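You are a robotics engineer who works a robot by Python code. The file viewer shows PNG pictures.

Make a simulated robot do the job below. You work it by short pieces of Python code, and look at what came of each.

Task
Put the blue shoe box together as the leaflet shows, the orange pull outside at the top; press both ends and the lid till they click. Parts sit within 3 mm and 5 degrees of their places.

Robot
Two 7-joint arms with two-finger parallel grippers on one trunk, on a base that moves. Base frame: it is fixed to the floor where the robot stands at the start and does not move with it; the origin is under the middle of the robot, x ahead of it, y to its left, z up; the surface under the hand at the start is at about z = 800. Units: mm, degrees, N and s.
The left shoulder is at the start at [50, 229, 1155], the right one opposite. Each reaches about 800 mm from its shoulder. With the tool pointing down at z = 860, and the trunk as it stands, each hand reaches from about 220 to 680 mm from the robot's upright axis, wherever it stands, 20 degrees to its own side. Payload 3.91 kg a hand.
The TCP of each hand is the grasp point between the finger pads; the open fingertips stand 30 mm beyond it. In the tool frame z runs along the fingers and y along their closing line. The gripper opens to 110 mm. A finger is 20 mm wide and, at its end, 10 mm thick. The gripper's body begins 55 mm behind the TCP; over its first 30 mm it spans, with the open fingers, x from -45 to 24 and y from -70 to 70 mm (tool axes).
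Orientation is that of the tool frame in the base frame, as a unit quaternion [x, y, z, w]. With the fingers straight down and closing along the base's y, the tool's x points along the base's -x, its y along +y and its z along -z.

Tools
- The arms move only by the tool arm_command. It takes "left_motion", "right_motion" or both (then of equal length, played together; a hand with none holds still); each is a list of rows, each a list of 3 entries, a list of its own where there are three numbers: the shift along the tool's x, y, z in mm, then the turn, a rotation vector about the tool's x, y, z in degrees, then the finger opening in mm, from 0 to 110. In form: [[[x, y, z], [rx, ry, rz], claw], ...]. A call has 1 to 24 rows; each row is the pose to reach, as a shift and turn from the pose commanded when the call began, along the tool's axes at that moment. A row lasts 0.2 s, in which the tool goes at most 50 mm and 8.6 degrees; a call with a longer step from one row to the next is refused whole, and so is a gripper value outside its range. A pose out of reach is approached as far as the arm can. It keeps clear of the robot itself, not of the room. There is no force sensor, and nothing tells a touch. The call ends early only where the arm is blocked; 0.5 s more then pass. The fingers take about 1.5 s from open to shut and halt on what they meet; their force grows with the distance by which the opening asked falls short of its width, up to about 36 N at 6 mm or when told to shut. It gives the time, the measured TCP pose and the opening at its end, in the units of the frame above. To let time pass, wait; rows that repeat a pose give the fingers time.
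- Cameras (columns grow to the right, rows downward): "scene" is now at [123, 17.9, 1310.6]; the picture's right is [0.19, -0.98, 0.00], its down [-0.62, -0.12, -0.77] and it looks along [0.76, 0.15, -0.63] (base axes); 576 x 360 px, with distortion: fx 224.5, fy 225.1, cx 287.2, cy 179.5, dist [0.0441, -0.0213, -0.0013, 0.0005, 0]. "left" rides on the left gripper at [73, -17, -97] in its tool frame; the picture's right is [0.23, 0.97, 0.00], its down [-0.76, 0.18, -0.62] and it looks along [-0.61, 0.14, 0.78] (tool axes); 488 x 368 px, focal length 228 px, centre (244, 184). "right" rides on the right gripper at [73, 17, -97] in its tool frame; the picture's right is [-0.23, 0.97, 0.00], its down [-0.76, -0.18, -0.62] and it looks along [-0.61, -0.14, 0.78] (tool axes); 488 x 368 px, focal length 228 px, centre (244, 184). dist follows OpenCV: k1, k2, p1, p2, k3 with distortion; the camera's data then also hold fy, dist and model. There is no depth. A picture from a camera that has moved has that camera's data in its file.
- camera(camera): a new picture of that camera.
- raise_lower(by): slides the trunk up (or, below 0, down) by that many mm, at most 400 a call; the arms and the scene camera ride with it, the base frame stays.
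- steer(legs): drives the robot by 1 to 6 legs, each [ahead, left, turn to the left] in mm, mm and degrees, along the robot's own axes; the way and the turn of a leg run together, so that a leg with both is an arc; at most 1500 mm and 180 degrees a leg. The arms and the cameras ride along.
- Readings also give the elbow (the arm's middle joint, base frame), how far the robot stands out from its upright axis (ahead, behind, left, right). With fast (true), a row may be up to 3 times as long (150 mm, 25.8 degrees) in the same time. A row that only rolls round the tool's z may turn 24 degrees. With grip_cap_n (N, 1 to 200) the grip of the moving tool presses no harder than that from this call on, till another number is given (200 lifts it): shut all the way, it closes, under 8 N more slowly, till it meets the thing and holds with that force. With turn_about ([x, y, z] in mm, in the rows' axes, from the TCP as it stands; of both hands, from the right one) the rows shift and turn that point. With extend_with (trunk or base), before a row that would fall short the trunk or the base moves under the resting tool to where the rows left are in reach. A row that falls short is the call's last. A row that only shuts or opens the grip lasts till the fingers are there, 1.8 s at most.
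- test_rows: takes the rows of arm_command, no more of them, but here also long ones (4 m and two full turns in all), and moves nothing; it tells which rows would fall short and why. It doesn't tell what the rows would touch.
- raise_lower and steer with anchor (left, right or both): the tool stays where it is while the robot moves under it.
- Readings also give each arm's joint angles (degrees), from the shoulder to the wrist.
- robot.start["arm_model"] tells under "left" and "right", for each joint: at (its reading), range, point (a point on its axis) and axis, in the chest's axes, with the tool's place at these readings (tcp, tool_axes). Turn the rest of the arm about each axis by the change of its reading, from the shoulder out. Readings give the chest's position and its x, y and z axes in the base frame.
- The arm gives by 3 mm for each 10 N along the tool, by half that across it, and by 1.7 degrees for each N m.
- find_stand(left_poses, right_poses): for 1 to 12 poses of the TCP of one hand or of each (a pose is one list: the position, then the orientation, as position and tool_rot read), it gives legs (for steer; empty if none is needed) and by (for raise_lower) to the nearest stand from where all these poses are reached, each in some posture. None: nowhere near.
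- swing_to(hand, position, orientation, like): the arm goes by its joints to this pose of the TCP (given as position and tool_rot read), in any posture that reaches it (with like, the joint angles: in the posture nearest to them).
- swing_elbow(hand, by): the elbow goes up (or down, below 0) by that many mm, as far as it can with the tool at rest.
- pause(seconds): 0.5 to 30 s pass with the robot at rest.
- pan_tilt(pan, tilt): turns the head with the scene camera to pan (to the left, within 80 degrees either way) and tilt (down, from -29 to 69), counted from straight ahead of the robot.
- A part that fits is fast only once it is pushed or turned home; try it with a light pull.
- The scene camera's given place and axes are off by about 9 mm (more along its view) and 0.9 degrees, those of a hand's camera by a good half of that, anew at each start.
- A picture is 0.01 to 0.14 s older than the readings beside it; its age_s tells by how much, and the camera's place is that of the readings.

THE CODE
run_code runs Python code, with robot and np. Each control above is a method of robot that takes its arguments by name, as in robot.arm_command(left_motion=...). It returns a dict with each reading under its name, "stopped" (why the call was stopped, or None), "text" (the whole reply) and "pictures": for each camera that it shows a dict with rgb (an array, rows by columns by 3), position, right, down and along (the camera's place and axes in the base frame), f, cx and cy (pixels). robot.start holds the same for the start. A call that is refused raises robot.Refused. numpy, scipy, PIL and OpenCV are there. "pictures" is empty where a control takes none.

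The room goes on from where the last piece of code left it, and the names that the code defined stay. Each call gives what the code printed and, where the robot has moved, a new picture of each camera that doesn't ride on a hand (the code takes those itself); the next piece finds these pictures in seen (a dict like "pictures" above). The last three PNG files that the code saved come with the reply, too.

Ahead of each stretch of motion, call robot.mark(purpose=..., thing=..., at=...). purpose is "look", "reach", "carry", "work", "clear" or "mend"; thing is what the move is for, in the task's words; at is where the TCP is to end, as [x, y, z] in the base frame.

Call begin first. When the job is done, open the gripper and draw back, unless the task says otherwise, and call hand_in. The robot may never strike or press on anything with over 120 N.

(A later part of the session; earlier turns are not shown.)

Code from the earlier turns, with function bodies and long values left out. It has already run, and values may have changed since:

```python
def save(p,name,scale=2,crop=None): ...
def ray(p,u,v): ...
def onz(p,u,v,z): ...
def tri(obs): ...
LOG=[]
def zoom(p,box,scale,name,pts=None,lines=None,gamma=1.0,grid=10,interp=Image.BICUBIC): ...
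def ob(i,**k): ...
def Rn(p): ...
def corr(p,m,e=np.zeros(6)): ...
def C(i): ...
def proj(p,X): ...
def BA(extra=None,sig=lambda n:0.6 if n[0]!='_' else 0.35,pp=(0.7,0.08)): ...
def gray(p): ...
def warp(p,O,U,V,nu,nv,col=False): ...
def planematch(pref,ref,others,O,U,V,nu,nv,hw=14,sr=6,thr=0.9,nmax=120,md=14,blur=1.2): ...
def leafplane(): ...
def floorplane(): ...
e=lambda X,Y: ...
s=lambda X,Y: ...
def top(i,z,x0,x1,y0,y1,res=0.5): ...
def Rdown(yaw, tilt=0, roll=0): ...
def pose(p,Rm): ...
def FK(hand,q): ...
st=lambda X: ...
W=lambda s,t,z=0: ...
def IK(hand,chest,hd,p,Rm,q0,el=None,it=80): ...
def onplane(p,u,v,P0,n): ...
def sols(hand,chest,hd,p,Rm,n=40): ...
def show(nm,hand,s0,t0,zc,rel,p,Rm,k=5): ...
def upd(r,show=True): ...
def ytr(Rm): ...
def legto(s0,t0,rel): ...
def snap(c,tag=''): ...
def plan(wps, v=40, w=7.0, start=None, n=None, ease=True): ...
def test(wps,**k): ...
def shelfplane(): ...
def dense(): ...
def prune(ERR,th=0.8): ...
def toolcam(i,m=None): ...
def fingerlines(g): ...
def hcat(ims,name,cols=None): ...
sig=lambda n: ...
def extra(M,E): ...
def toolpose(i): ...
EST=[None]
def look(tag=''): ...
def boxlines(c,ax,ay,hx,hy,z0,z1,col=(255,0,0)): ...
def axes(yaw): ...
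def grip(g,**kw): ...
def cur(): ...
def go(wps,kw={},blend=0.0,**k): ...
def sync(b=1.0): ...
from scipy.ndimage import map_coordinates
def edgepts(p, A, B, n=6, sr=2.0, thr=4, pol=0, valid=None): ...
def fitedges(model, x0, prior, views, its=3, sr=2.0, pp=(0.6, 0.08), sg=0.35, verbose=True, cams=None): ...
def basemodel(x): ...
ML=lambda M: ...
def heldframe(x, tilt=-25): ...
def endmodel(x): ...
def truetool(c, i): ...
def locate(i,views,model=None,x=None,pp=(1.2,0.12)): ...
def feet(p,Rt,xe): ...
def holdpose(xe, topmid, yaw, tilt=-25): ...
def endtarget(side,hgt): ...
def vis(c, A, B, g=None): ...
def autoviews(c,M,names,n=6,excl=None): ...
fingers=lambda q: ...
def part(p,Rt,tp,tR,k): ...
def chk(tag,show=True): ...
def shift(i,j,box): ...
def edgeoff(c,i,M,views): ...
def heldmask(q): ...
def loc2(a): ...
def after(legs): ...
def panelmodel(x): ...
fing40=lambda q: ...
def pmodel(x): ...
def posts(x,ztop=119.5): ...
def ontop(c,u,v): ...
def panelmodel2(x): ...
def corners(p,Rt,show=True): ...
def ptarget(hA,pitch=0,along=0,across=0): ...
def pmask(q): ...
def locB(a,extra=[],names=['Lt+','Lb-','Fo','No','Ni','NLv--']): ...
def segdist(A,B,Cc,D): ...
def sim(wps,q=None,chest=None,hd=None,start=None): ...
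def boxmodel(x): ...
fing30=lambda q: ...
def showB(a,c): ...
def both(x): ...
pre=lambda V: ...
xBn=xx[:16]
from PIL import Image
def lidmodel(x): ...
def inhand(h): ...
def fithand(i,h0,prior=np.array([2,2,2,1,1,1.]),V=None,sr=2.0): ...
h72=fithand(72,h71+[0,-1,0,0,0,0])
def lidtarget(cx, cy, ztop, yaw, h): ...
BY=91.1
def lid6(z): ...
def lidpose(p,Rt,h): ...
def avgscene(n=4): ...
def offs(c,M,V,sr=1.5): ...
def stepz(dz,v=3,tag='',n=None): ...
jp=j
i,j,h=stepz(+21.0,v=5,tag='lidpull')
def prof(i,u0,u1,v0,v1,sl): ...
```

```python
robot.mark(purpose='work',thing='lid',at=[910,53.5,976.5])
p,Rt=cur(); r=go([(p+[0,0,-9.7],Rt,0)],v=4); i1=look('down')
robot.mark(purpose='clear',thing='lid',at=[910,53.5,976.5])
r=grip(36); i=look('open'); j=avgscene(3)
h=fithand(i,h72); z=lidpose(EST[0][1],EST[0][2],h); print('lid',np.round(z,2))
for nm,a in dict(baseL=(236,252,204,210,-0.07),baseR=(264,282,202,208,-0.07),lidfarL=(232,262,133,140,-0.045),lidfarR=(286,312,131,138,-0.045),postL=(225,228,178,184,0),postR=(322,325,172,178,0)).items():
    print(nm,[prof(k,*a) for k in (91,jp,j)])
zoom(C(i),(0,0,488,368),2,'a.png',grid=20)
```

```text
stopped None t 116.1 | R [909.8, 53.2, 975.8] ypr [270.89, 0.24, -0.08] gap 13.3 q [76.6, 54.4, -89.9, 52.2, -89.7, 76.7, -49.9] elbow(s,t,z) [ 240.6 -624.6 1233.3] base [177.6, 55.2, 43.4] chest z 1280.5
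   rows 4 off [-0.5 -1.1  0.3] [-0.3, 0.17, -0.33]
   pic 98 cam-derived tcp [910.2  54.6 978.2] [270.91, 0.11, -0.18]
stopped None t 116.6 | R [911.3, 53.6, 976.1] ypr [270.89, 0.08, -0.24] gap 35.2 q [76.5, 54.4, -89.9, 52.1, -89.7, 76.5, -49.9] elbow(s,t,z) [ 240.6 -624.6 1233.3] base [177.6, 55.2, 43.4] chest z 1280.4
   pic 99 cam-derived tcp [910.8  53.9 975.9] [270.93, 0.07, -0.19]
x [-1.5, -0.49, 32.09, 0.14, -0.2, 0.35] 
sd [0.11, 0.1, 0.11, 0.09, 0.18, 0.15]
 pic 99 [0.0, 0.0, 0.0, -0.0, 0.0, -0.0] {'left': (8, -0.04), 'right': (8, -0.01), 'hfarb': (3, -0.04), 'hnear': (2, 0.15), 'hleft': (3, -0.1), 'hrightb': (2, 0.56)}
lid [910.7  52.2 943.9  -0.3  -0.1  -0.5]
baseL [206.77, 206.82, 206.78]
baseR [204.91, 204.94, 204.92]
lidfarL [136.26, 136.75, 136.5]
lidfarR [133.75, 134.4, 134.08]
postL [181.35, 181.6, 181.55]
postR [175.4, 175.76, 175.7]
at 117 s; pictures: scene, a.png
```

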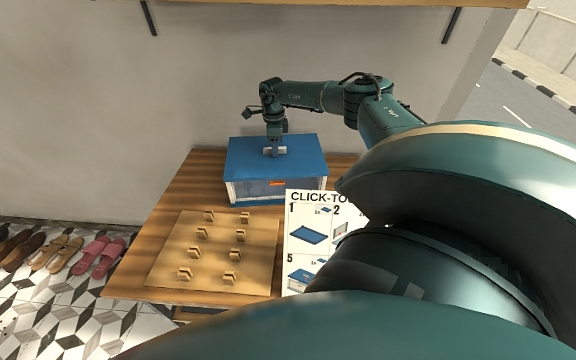

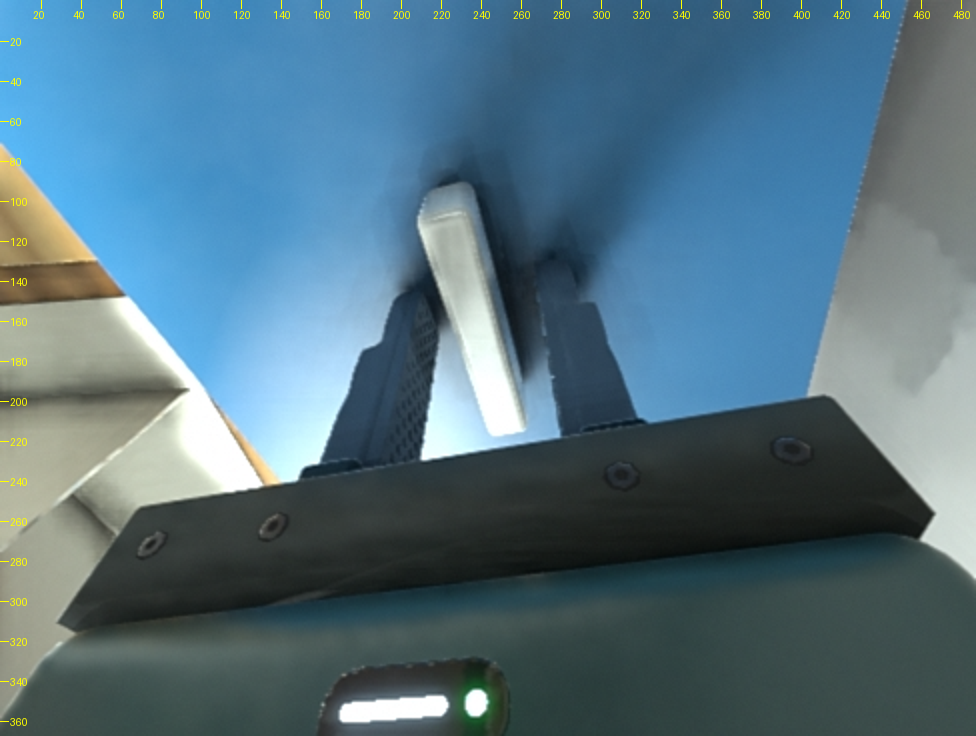

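```python
p,Rt=cur()
wp=[(p+[0,0,48],Rt,40),(np.array([860,70,1068.]),Rdown(270,0),60),(np.array([750,120,1095.]),Rdown(266,0),70)]
sim(wp); test(wp,v=36)
robot.mark(purpose='clear',thing='lid',at=[750,120,1095])
r=go(wp,v=36); i=look('end'); j=avgscene(3)
zoom(C(i),(0,0,488,368),3,'a.png',grid=20)
zoom(C(j),(205,115,345,215),10,'b.png')
```

```text
[ 910.   54. 1024.] q [ 82  57 -89  56 -90  82 -48] err 0.0 elbow [ 246. -632. 1254.] wrist [ 447. -412. 1214.] axis to leaflet 180
[ 860.   70. 1068.] q [ 86  63 -89  75 -91  88 -35] err 0.0 elbow [ 245. -663. 1270.] wrist [ 396. -403. 1258.] axis to leaflet 196
[ 750.  120. 1095.] q [ 89  64 -88  99 -90  91  -7] err 0.1 elbow [ 244. -669. 1278.] wrist [ 280. -370. 1285.] axis to leaflet 209
8 every row is in reach
stopped None t 119.2 | R [750.0, 121.6, 1094.0] ypr [265.79, 0.16, -0.01] gap 69.7 q [89.7, 63.7, -88.5, 98.8, -89.9, 91.5, -7.4] elbow(s,t,z) [ 242.3 -665.3 1279.8] base [177.6, 55.2, 43.4] chest z 1279.7
   rows 8 off [ 0.   1.6 -1. ] [-0.16, 0.01, -0.21]
   pic 103 cam-derived tcp [ 748.6  121.7 1094.8] [265.68, 0.19, 0.05]
at 119 s; pictures: scene, a.png, b.png
```

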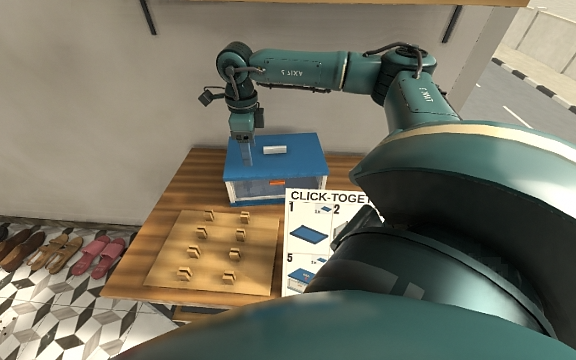

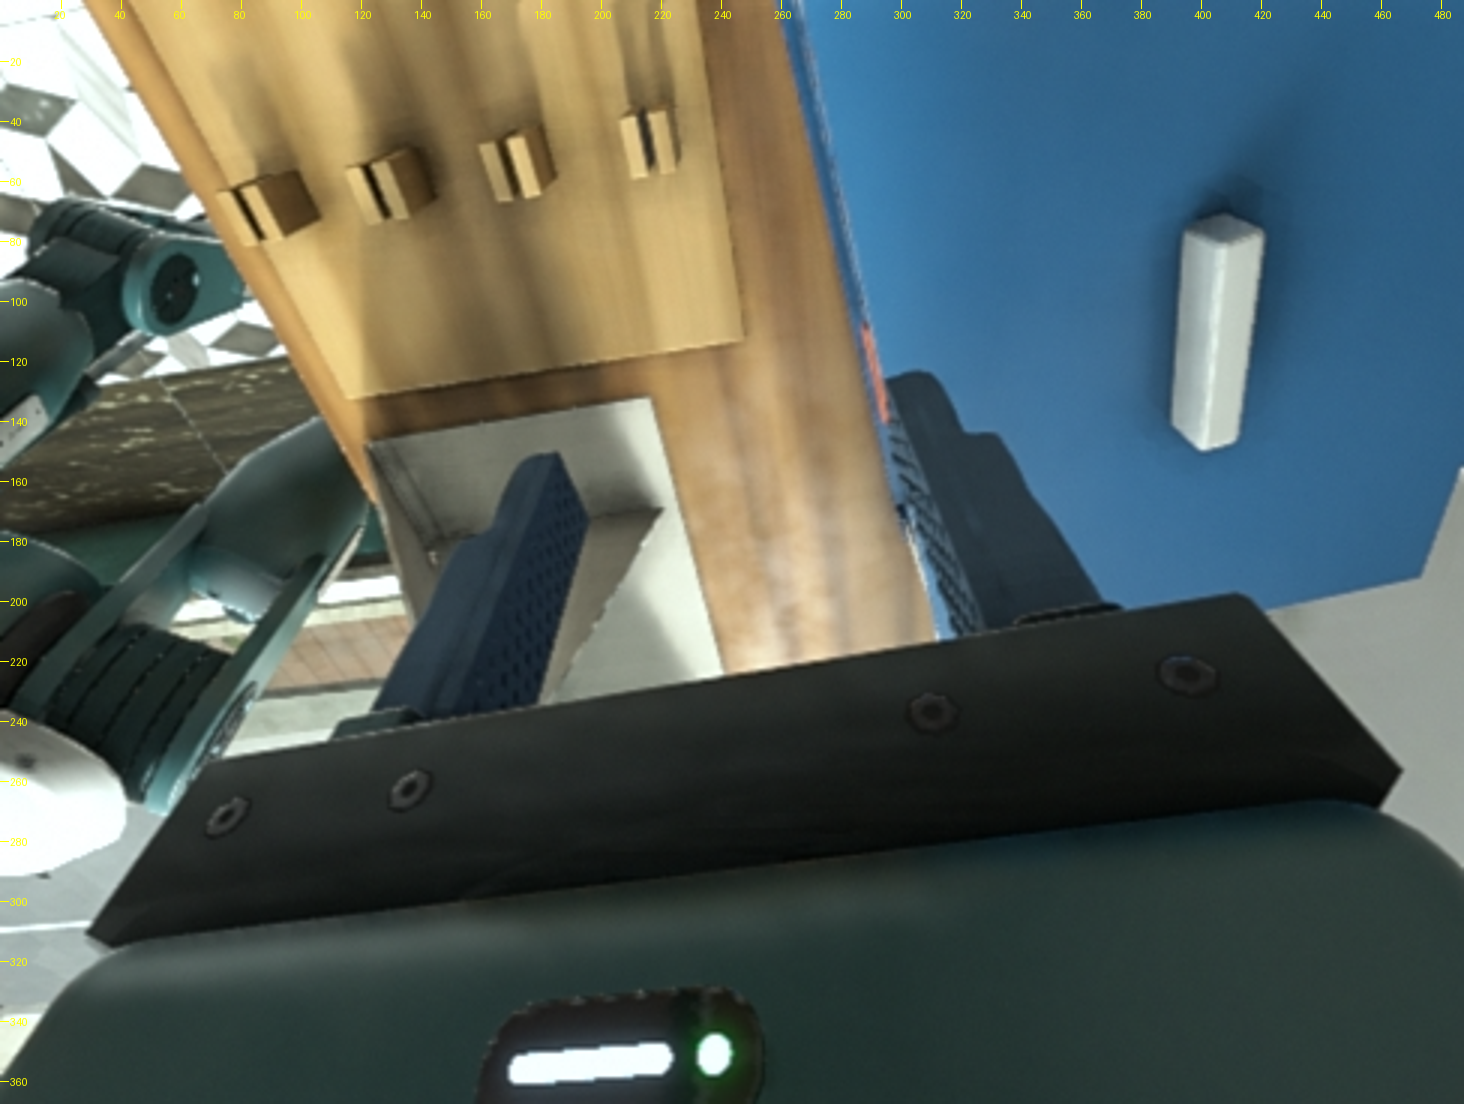

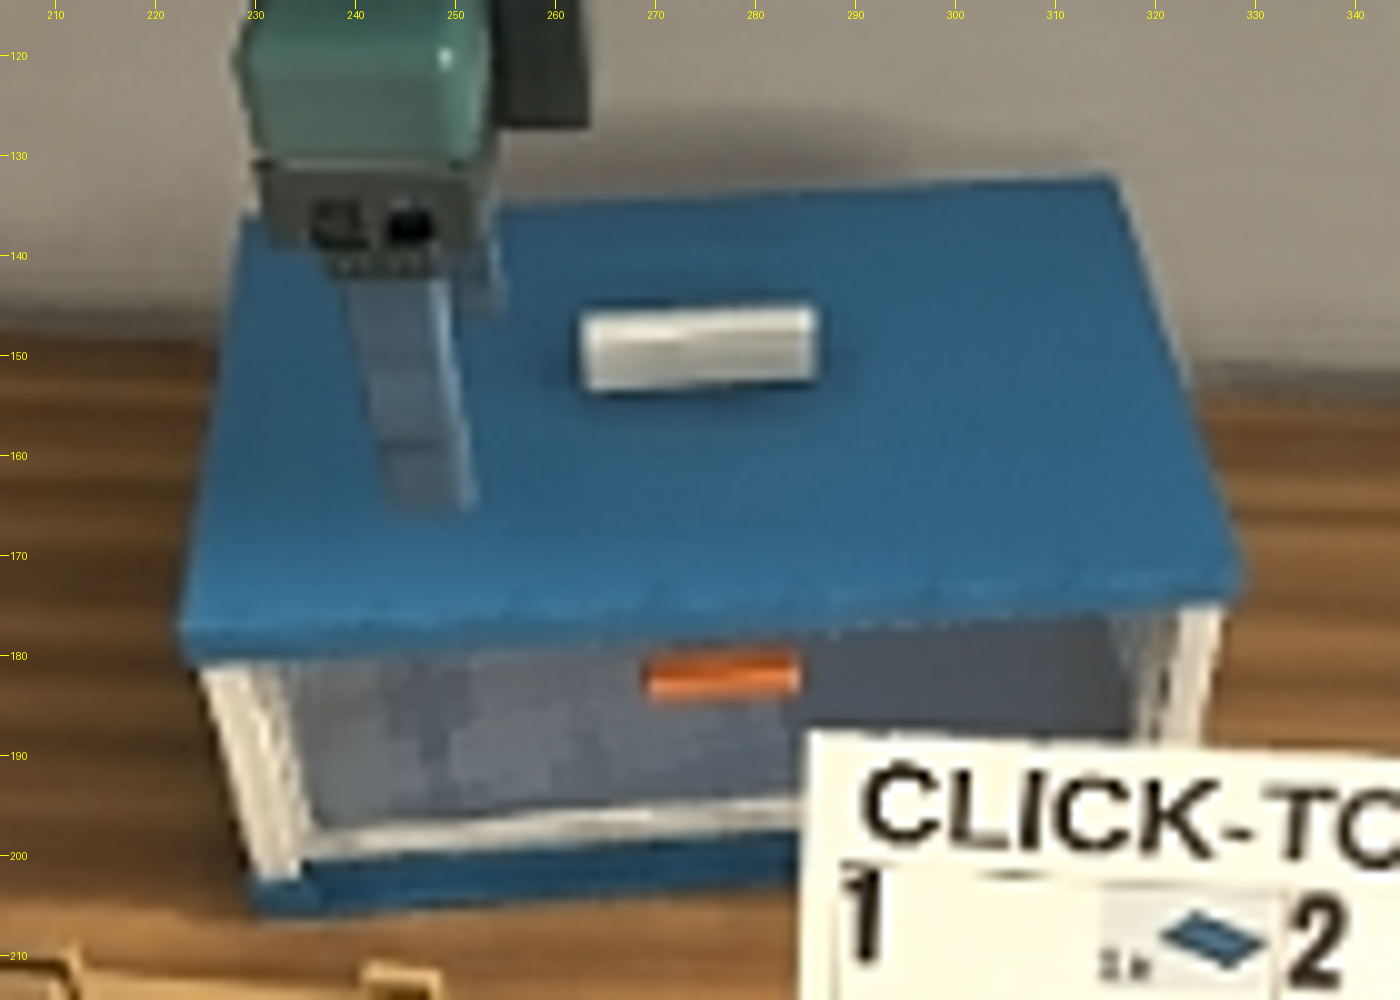

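```python
def fin(x):
    xb_=xBn.copy(); xb_[[0,1,3]]=x[:3]; M=boxmodel(xb_); M.update(lid6(x[3:9])); return M
x0=np.r_[910.2,54.2,1.0, 910.5,52.5,943.9,0,0,-.2]
VS=[('NLv-+',0.2,0.9,4),('NRv--',0.2,0.65,3),('lL',0.03,0.4,3),('lL',0.55,0.9,3),('lR',0.03,0.2,2),('lR',0.4,0.95,3),('lF',0.35,0.97,6),('No',0.05,0.5,4)]
xf,cs=fitedges(fin,x0,np.array([2,3,1,2,3,1.5,.5,.5,1]),{j:VS},sr=1.5,pp=(3,0.05))
print('lid minus box',np.round(xf[3:5]-xf[:2],1),'yaw diff',round(BY-90+xf[8]-xf[2],2),'lid top over post tops',round(xf[5]-940.7,1))
print([(k,LOG[k]['cam'],LOG[k]['tag']) for k in range(8)])
k=[k for k in range(len(LOG)) if LOG[k]['cam']=='scene'][0]
Image.fromarray(LOG[k]['rgb']).resize((1728,1080),Image.BICUBIC).save('a.png')
```

```text
x [910.93, 53.39, 0.23, 910.87, 53.82, 942.27, -0.02, -0.02, -0.02] 
sd [1.53, 1.85, 0.71, 1.66, 1.81, 1.2, 0.4, 0.4, 0.32]
 pic 106 [-2.47, -0.5, 1.41, -0.0, 0.0, -0.0] {'NLv-+': (4, 0.08), 'NRv--': (3, -0.16), 'lL': (6, 0.11), 'lR': (5, -0.13), 'lF': (6, -0.01), 'No': (4, -0.13)}
lid minus box [-0.1  0.4] yaw diff 0.85 lid top over post tops 1.6
[(0, 'scene', 'start'), (1, 'left', 'start'), (2, 'right', 'start'), (3, 'scene', 'raised'), (4, 'left', 'raised'), (5, 'right', 'raised'), (6, 'scene', 'near'), (7, 'left', 'near')]
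at 119 s; pictures: a.png
```

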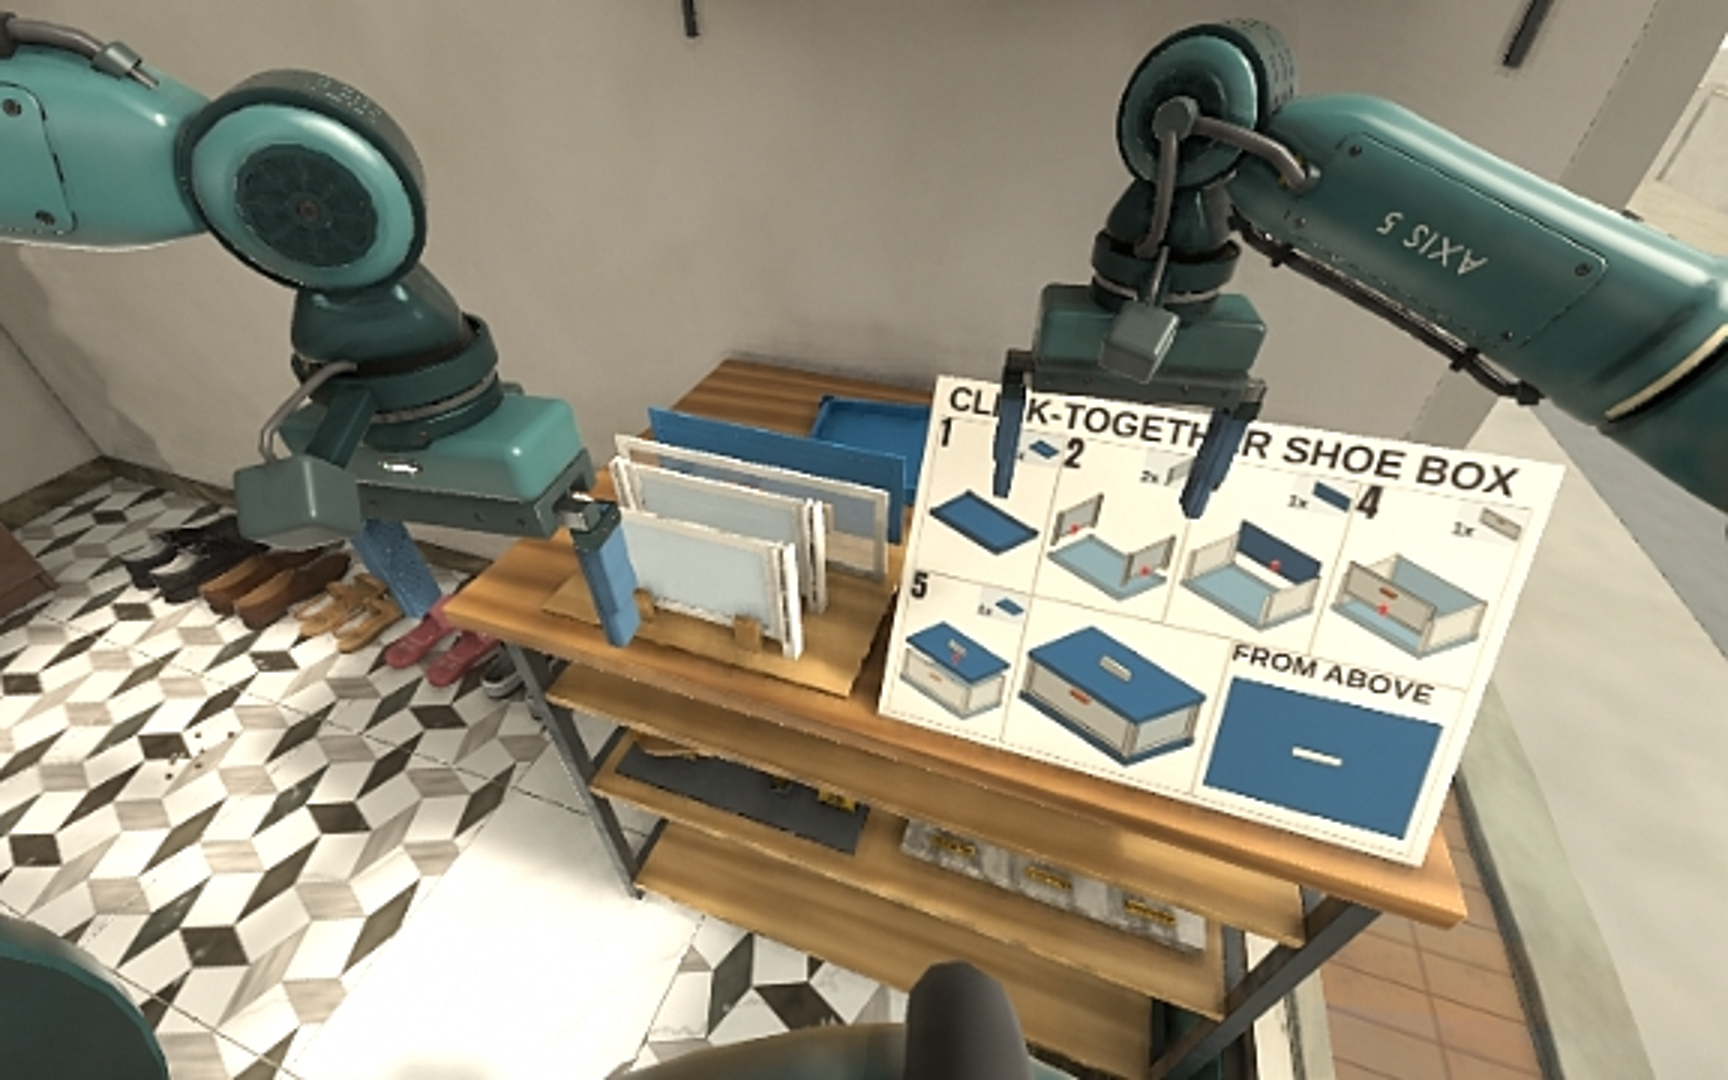

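Request:
hand_in()

```text
Handed in.
```

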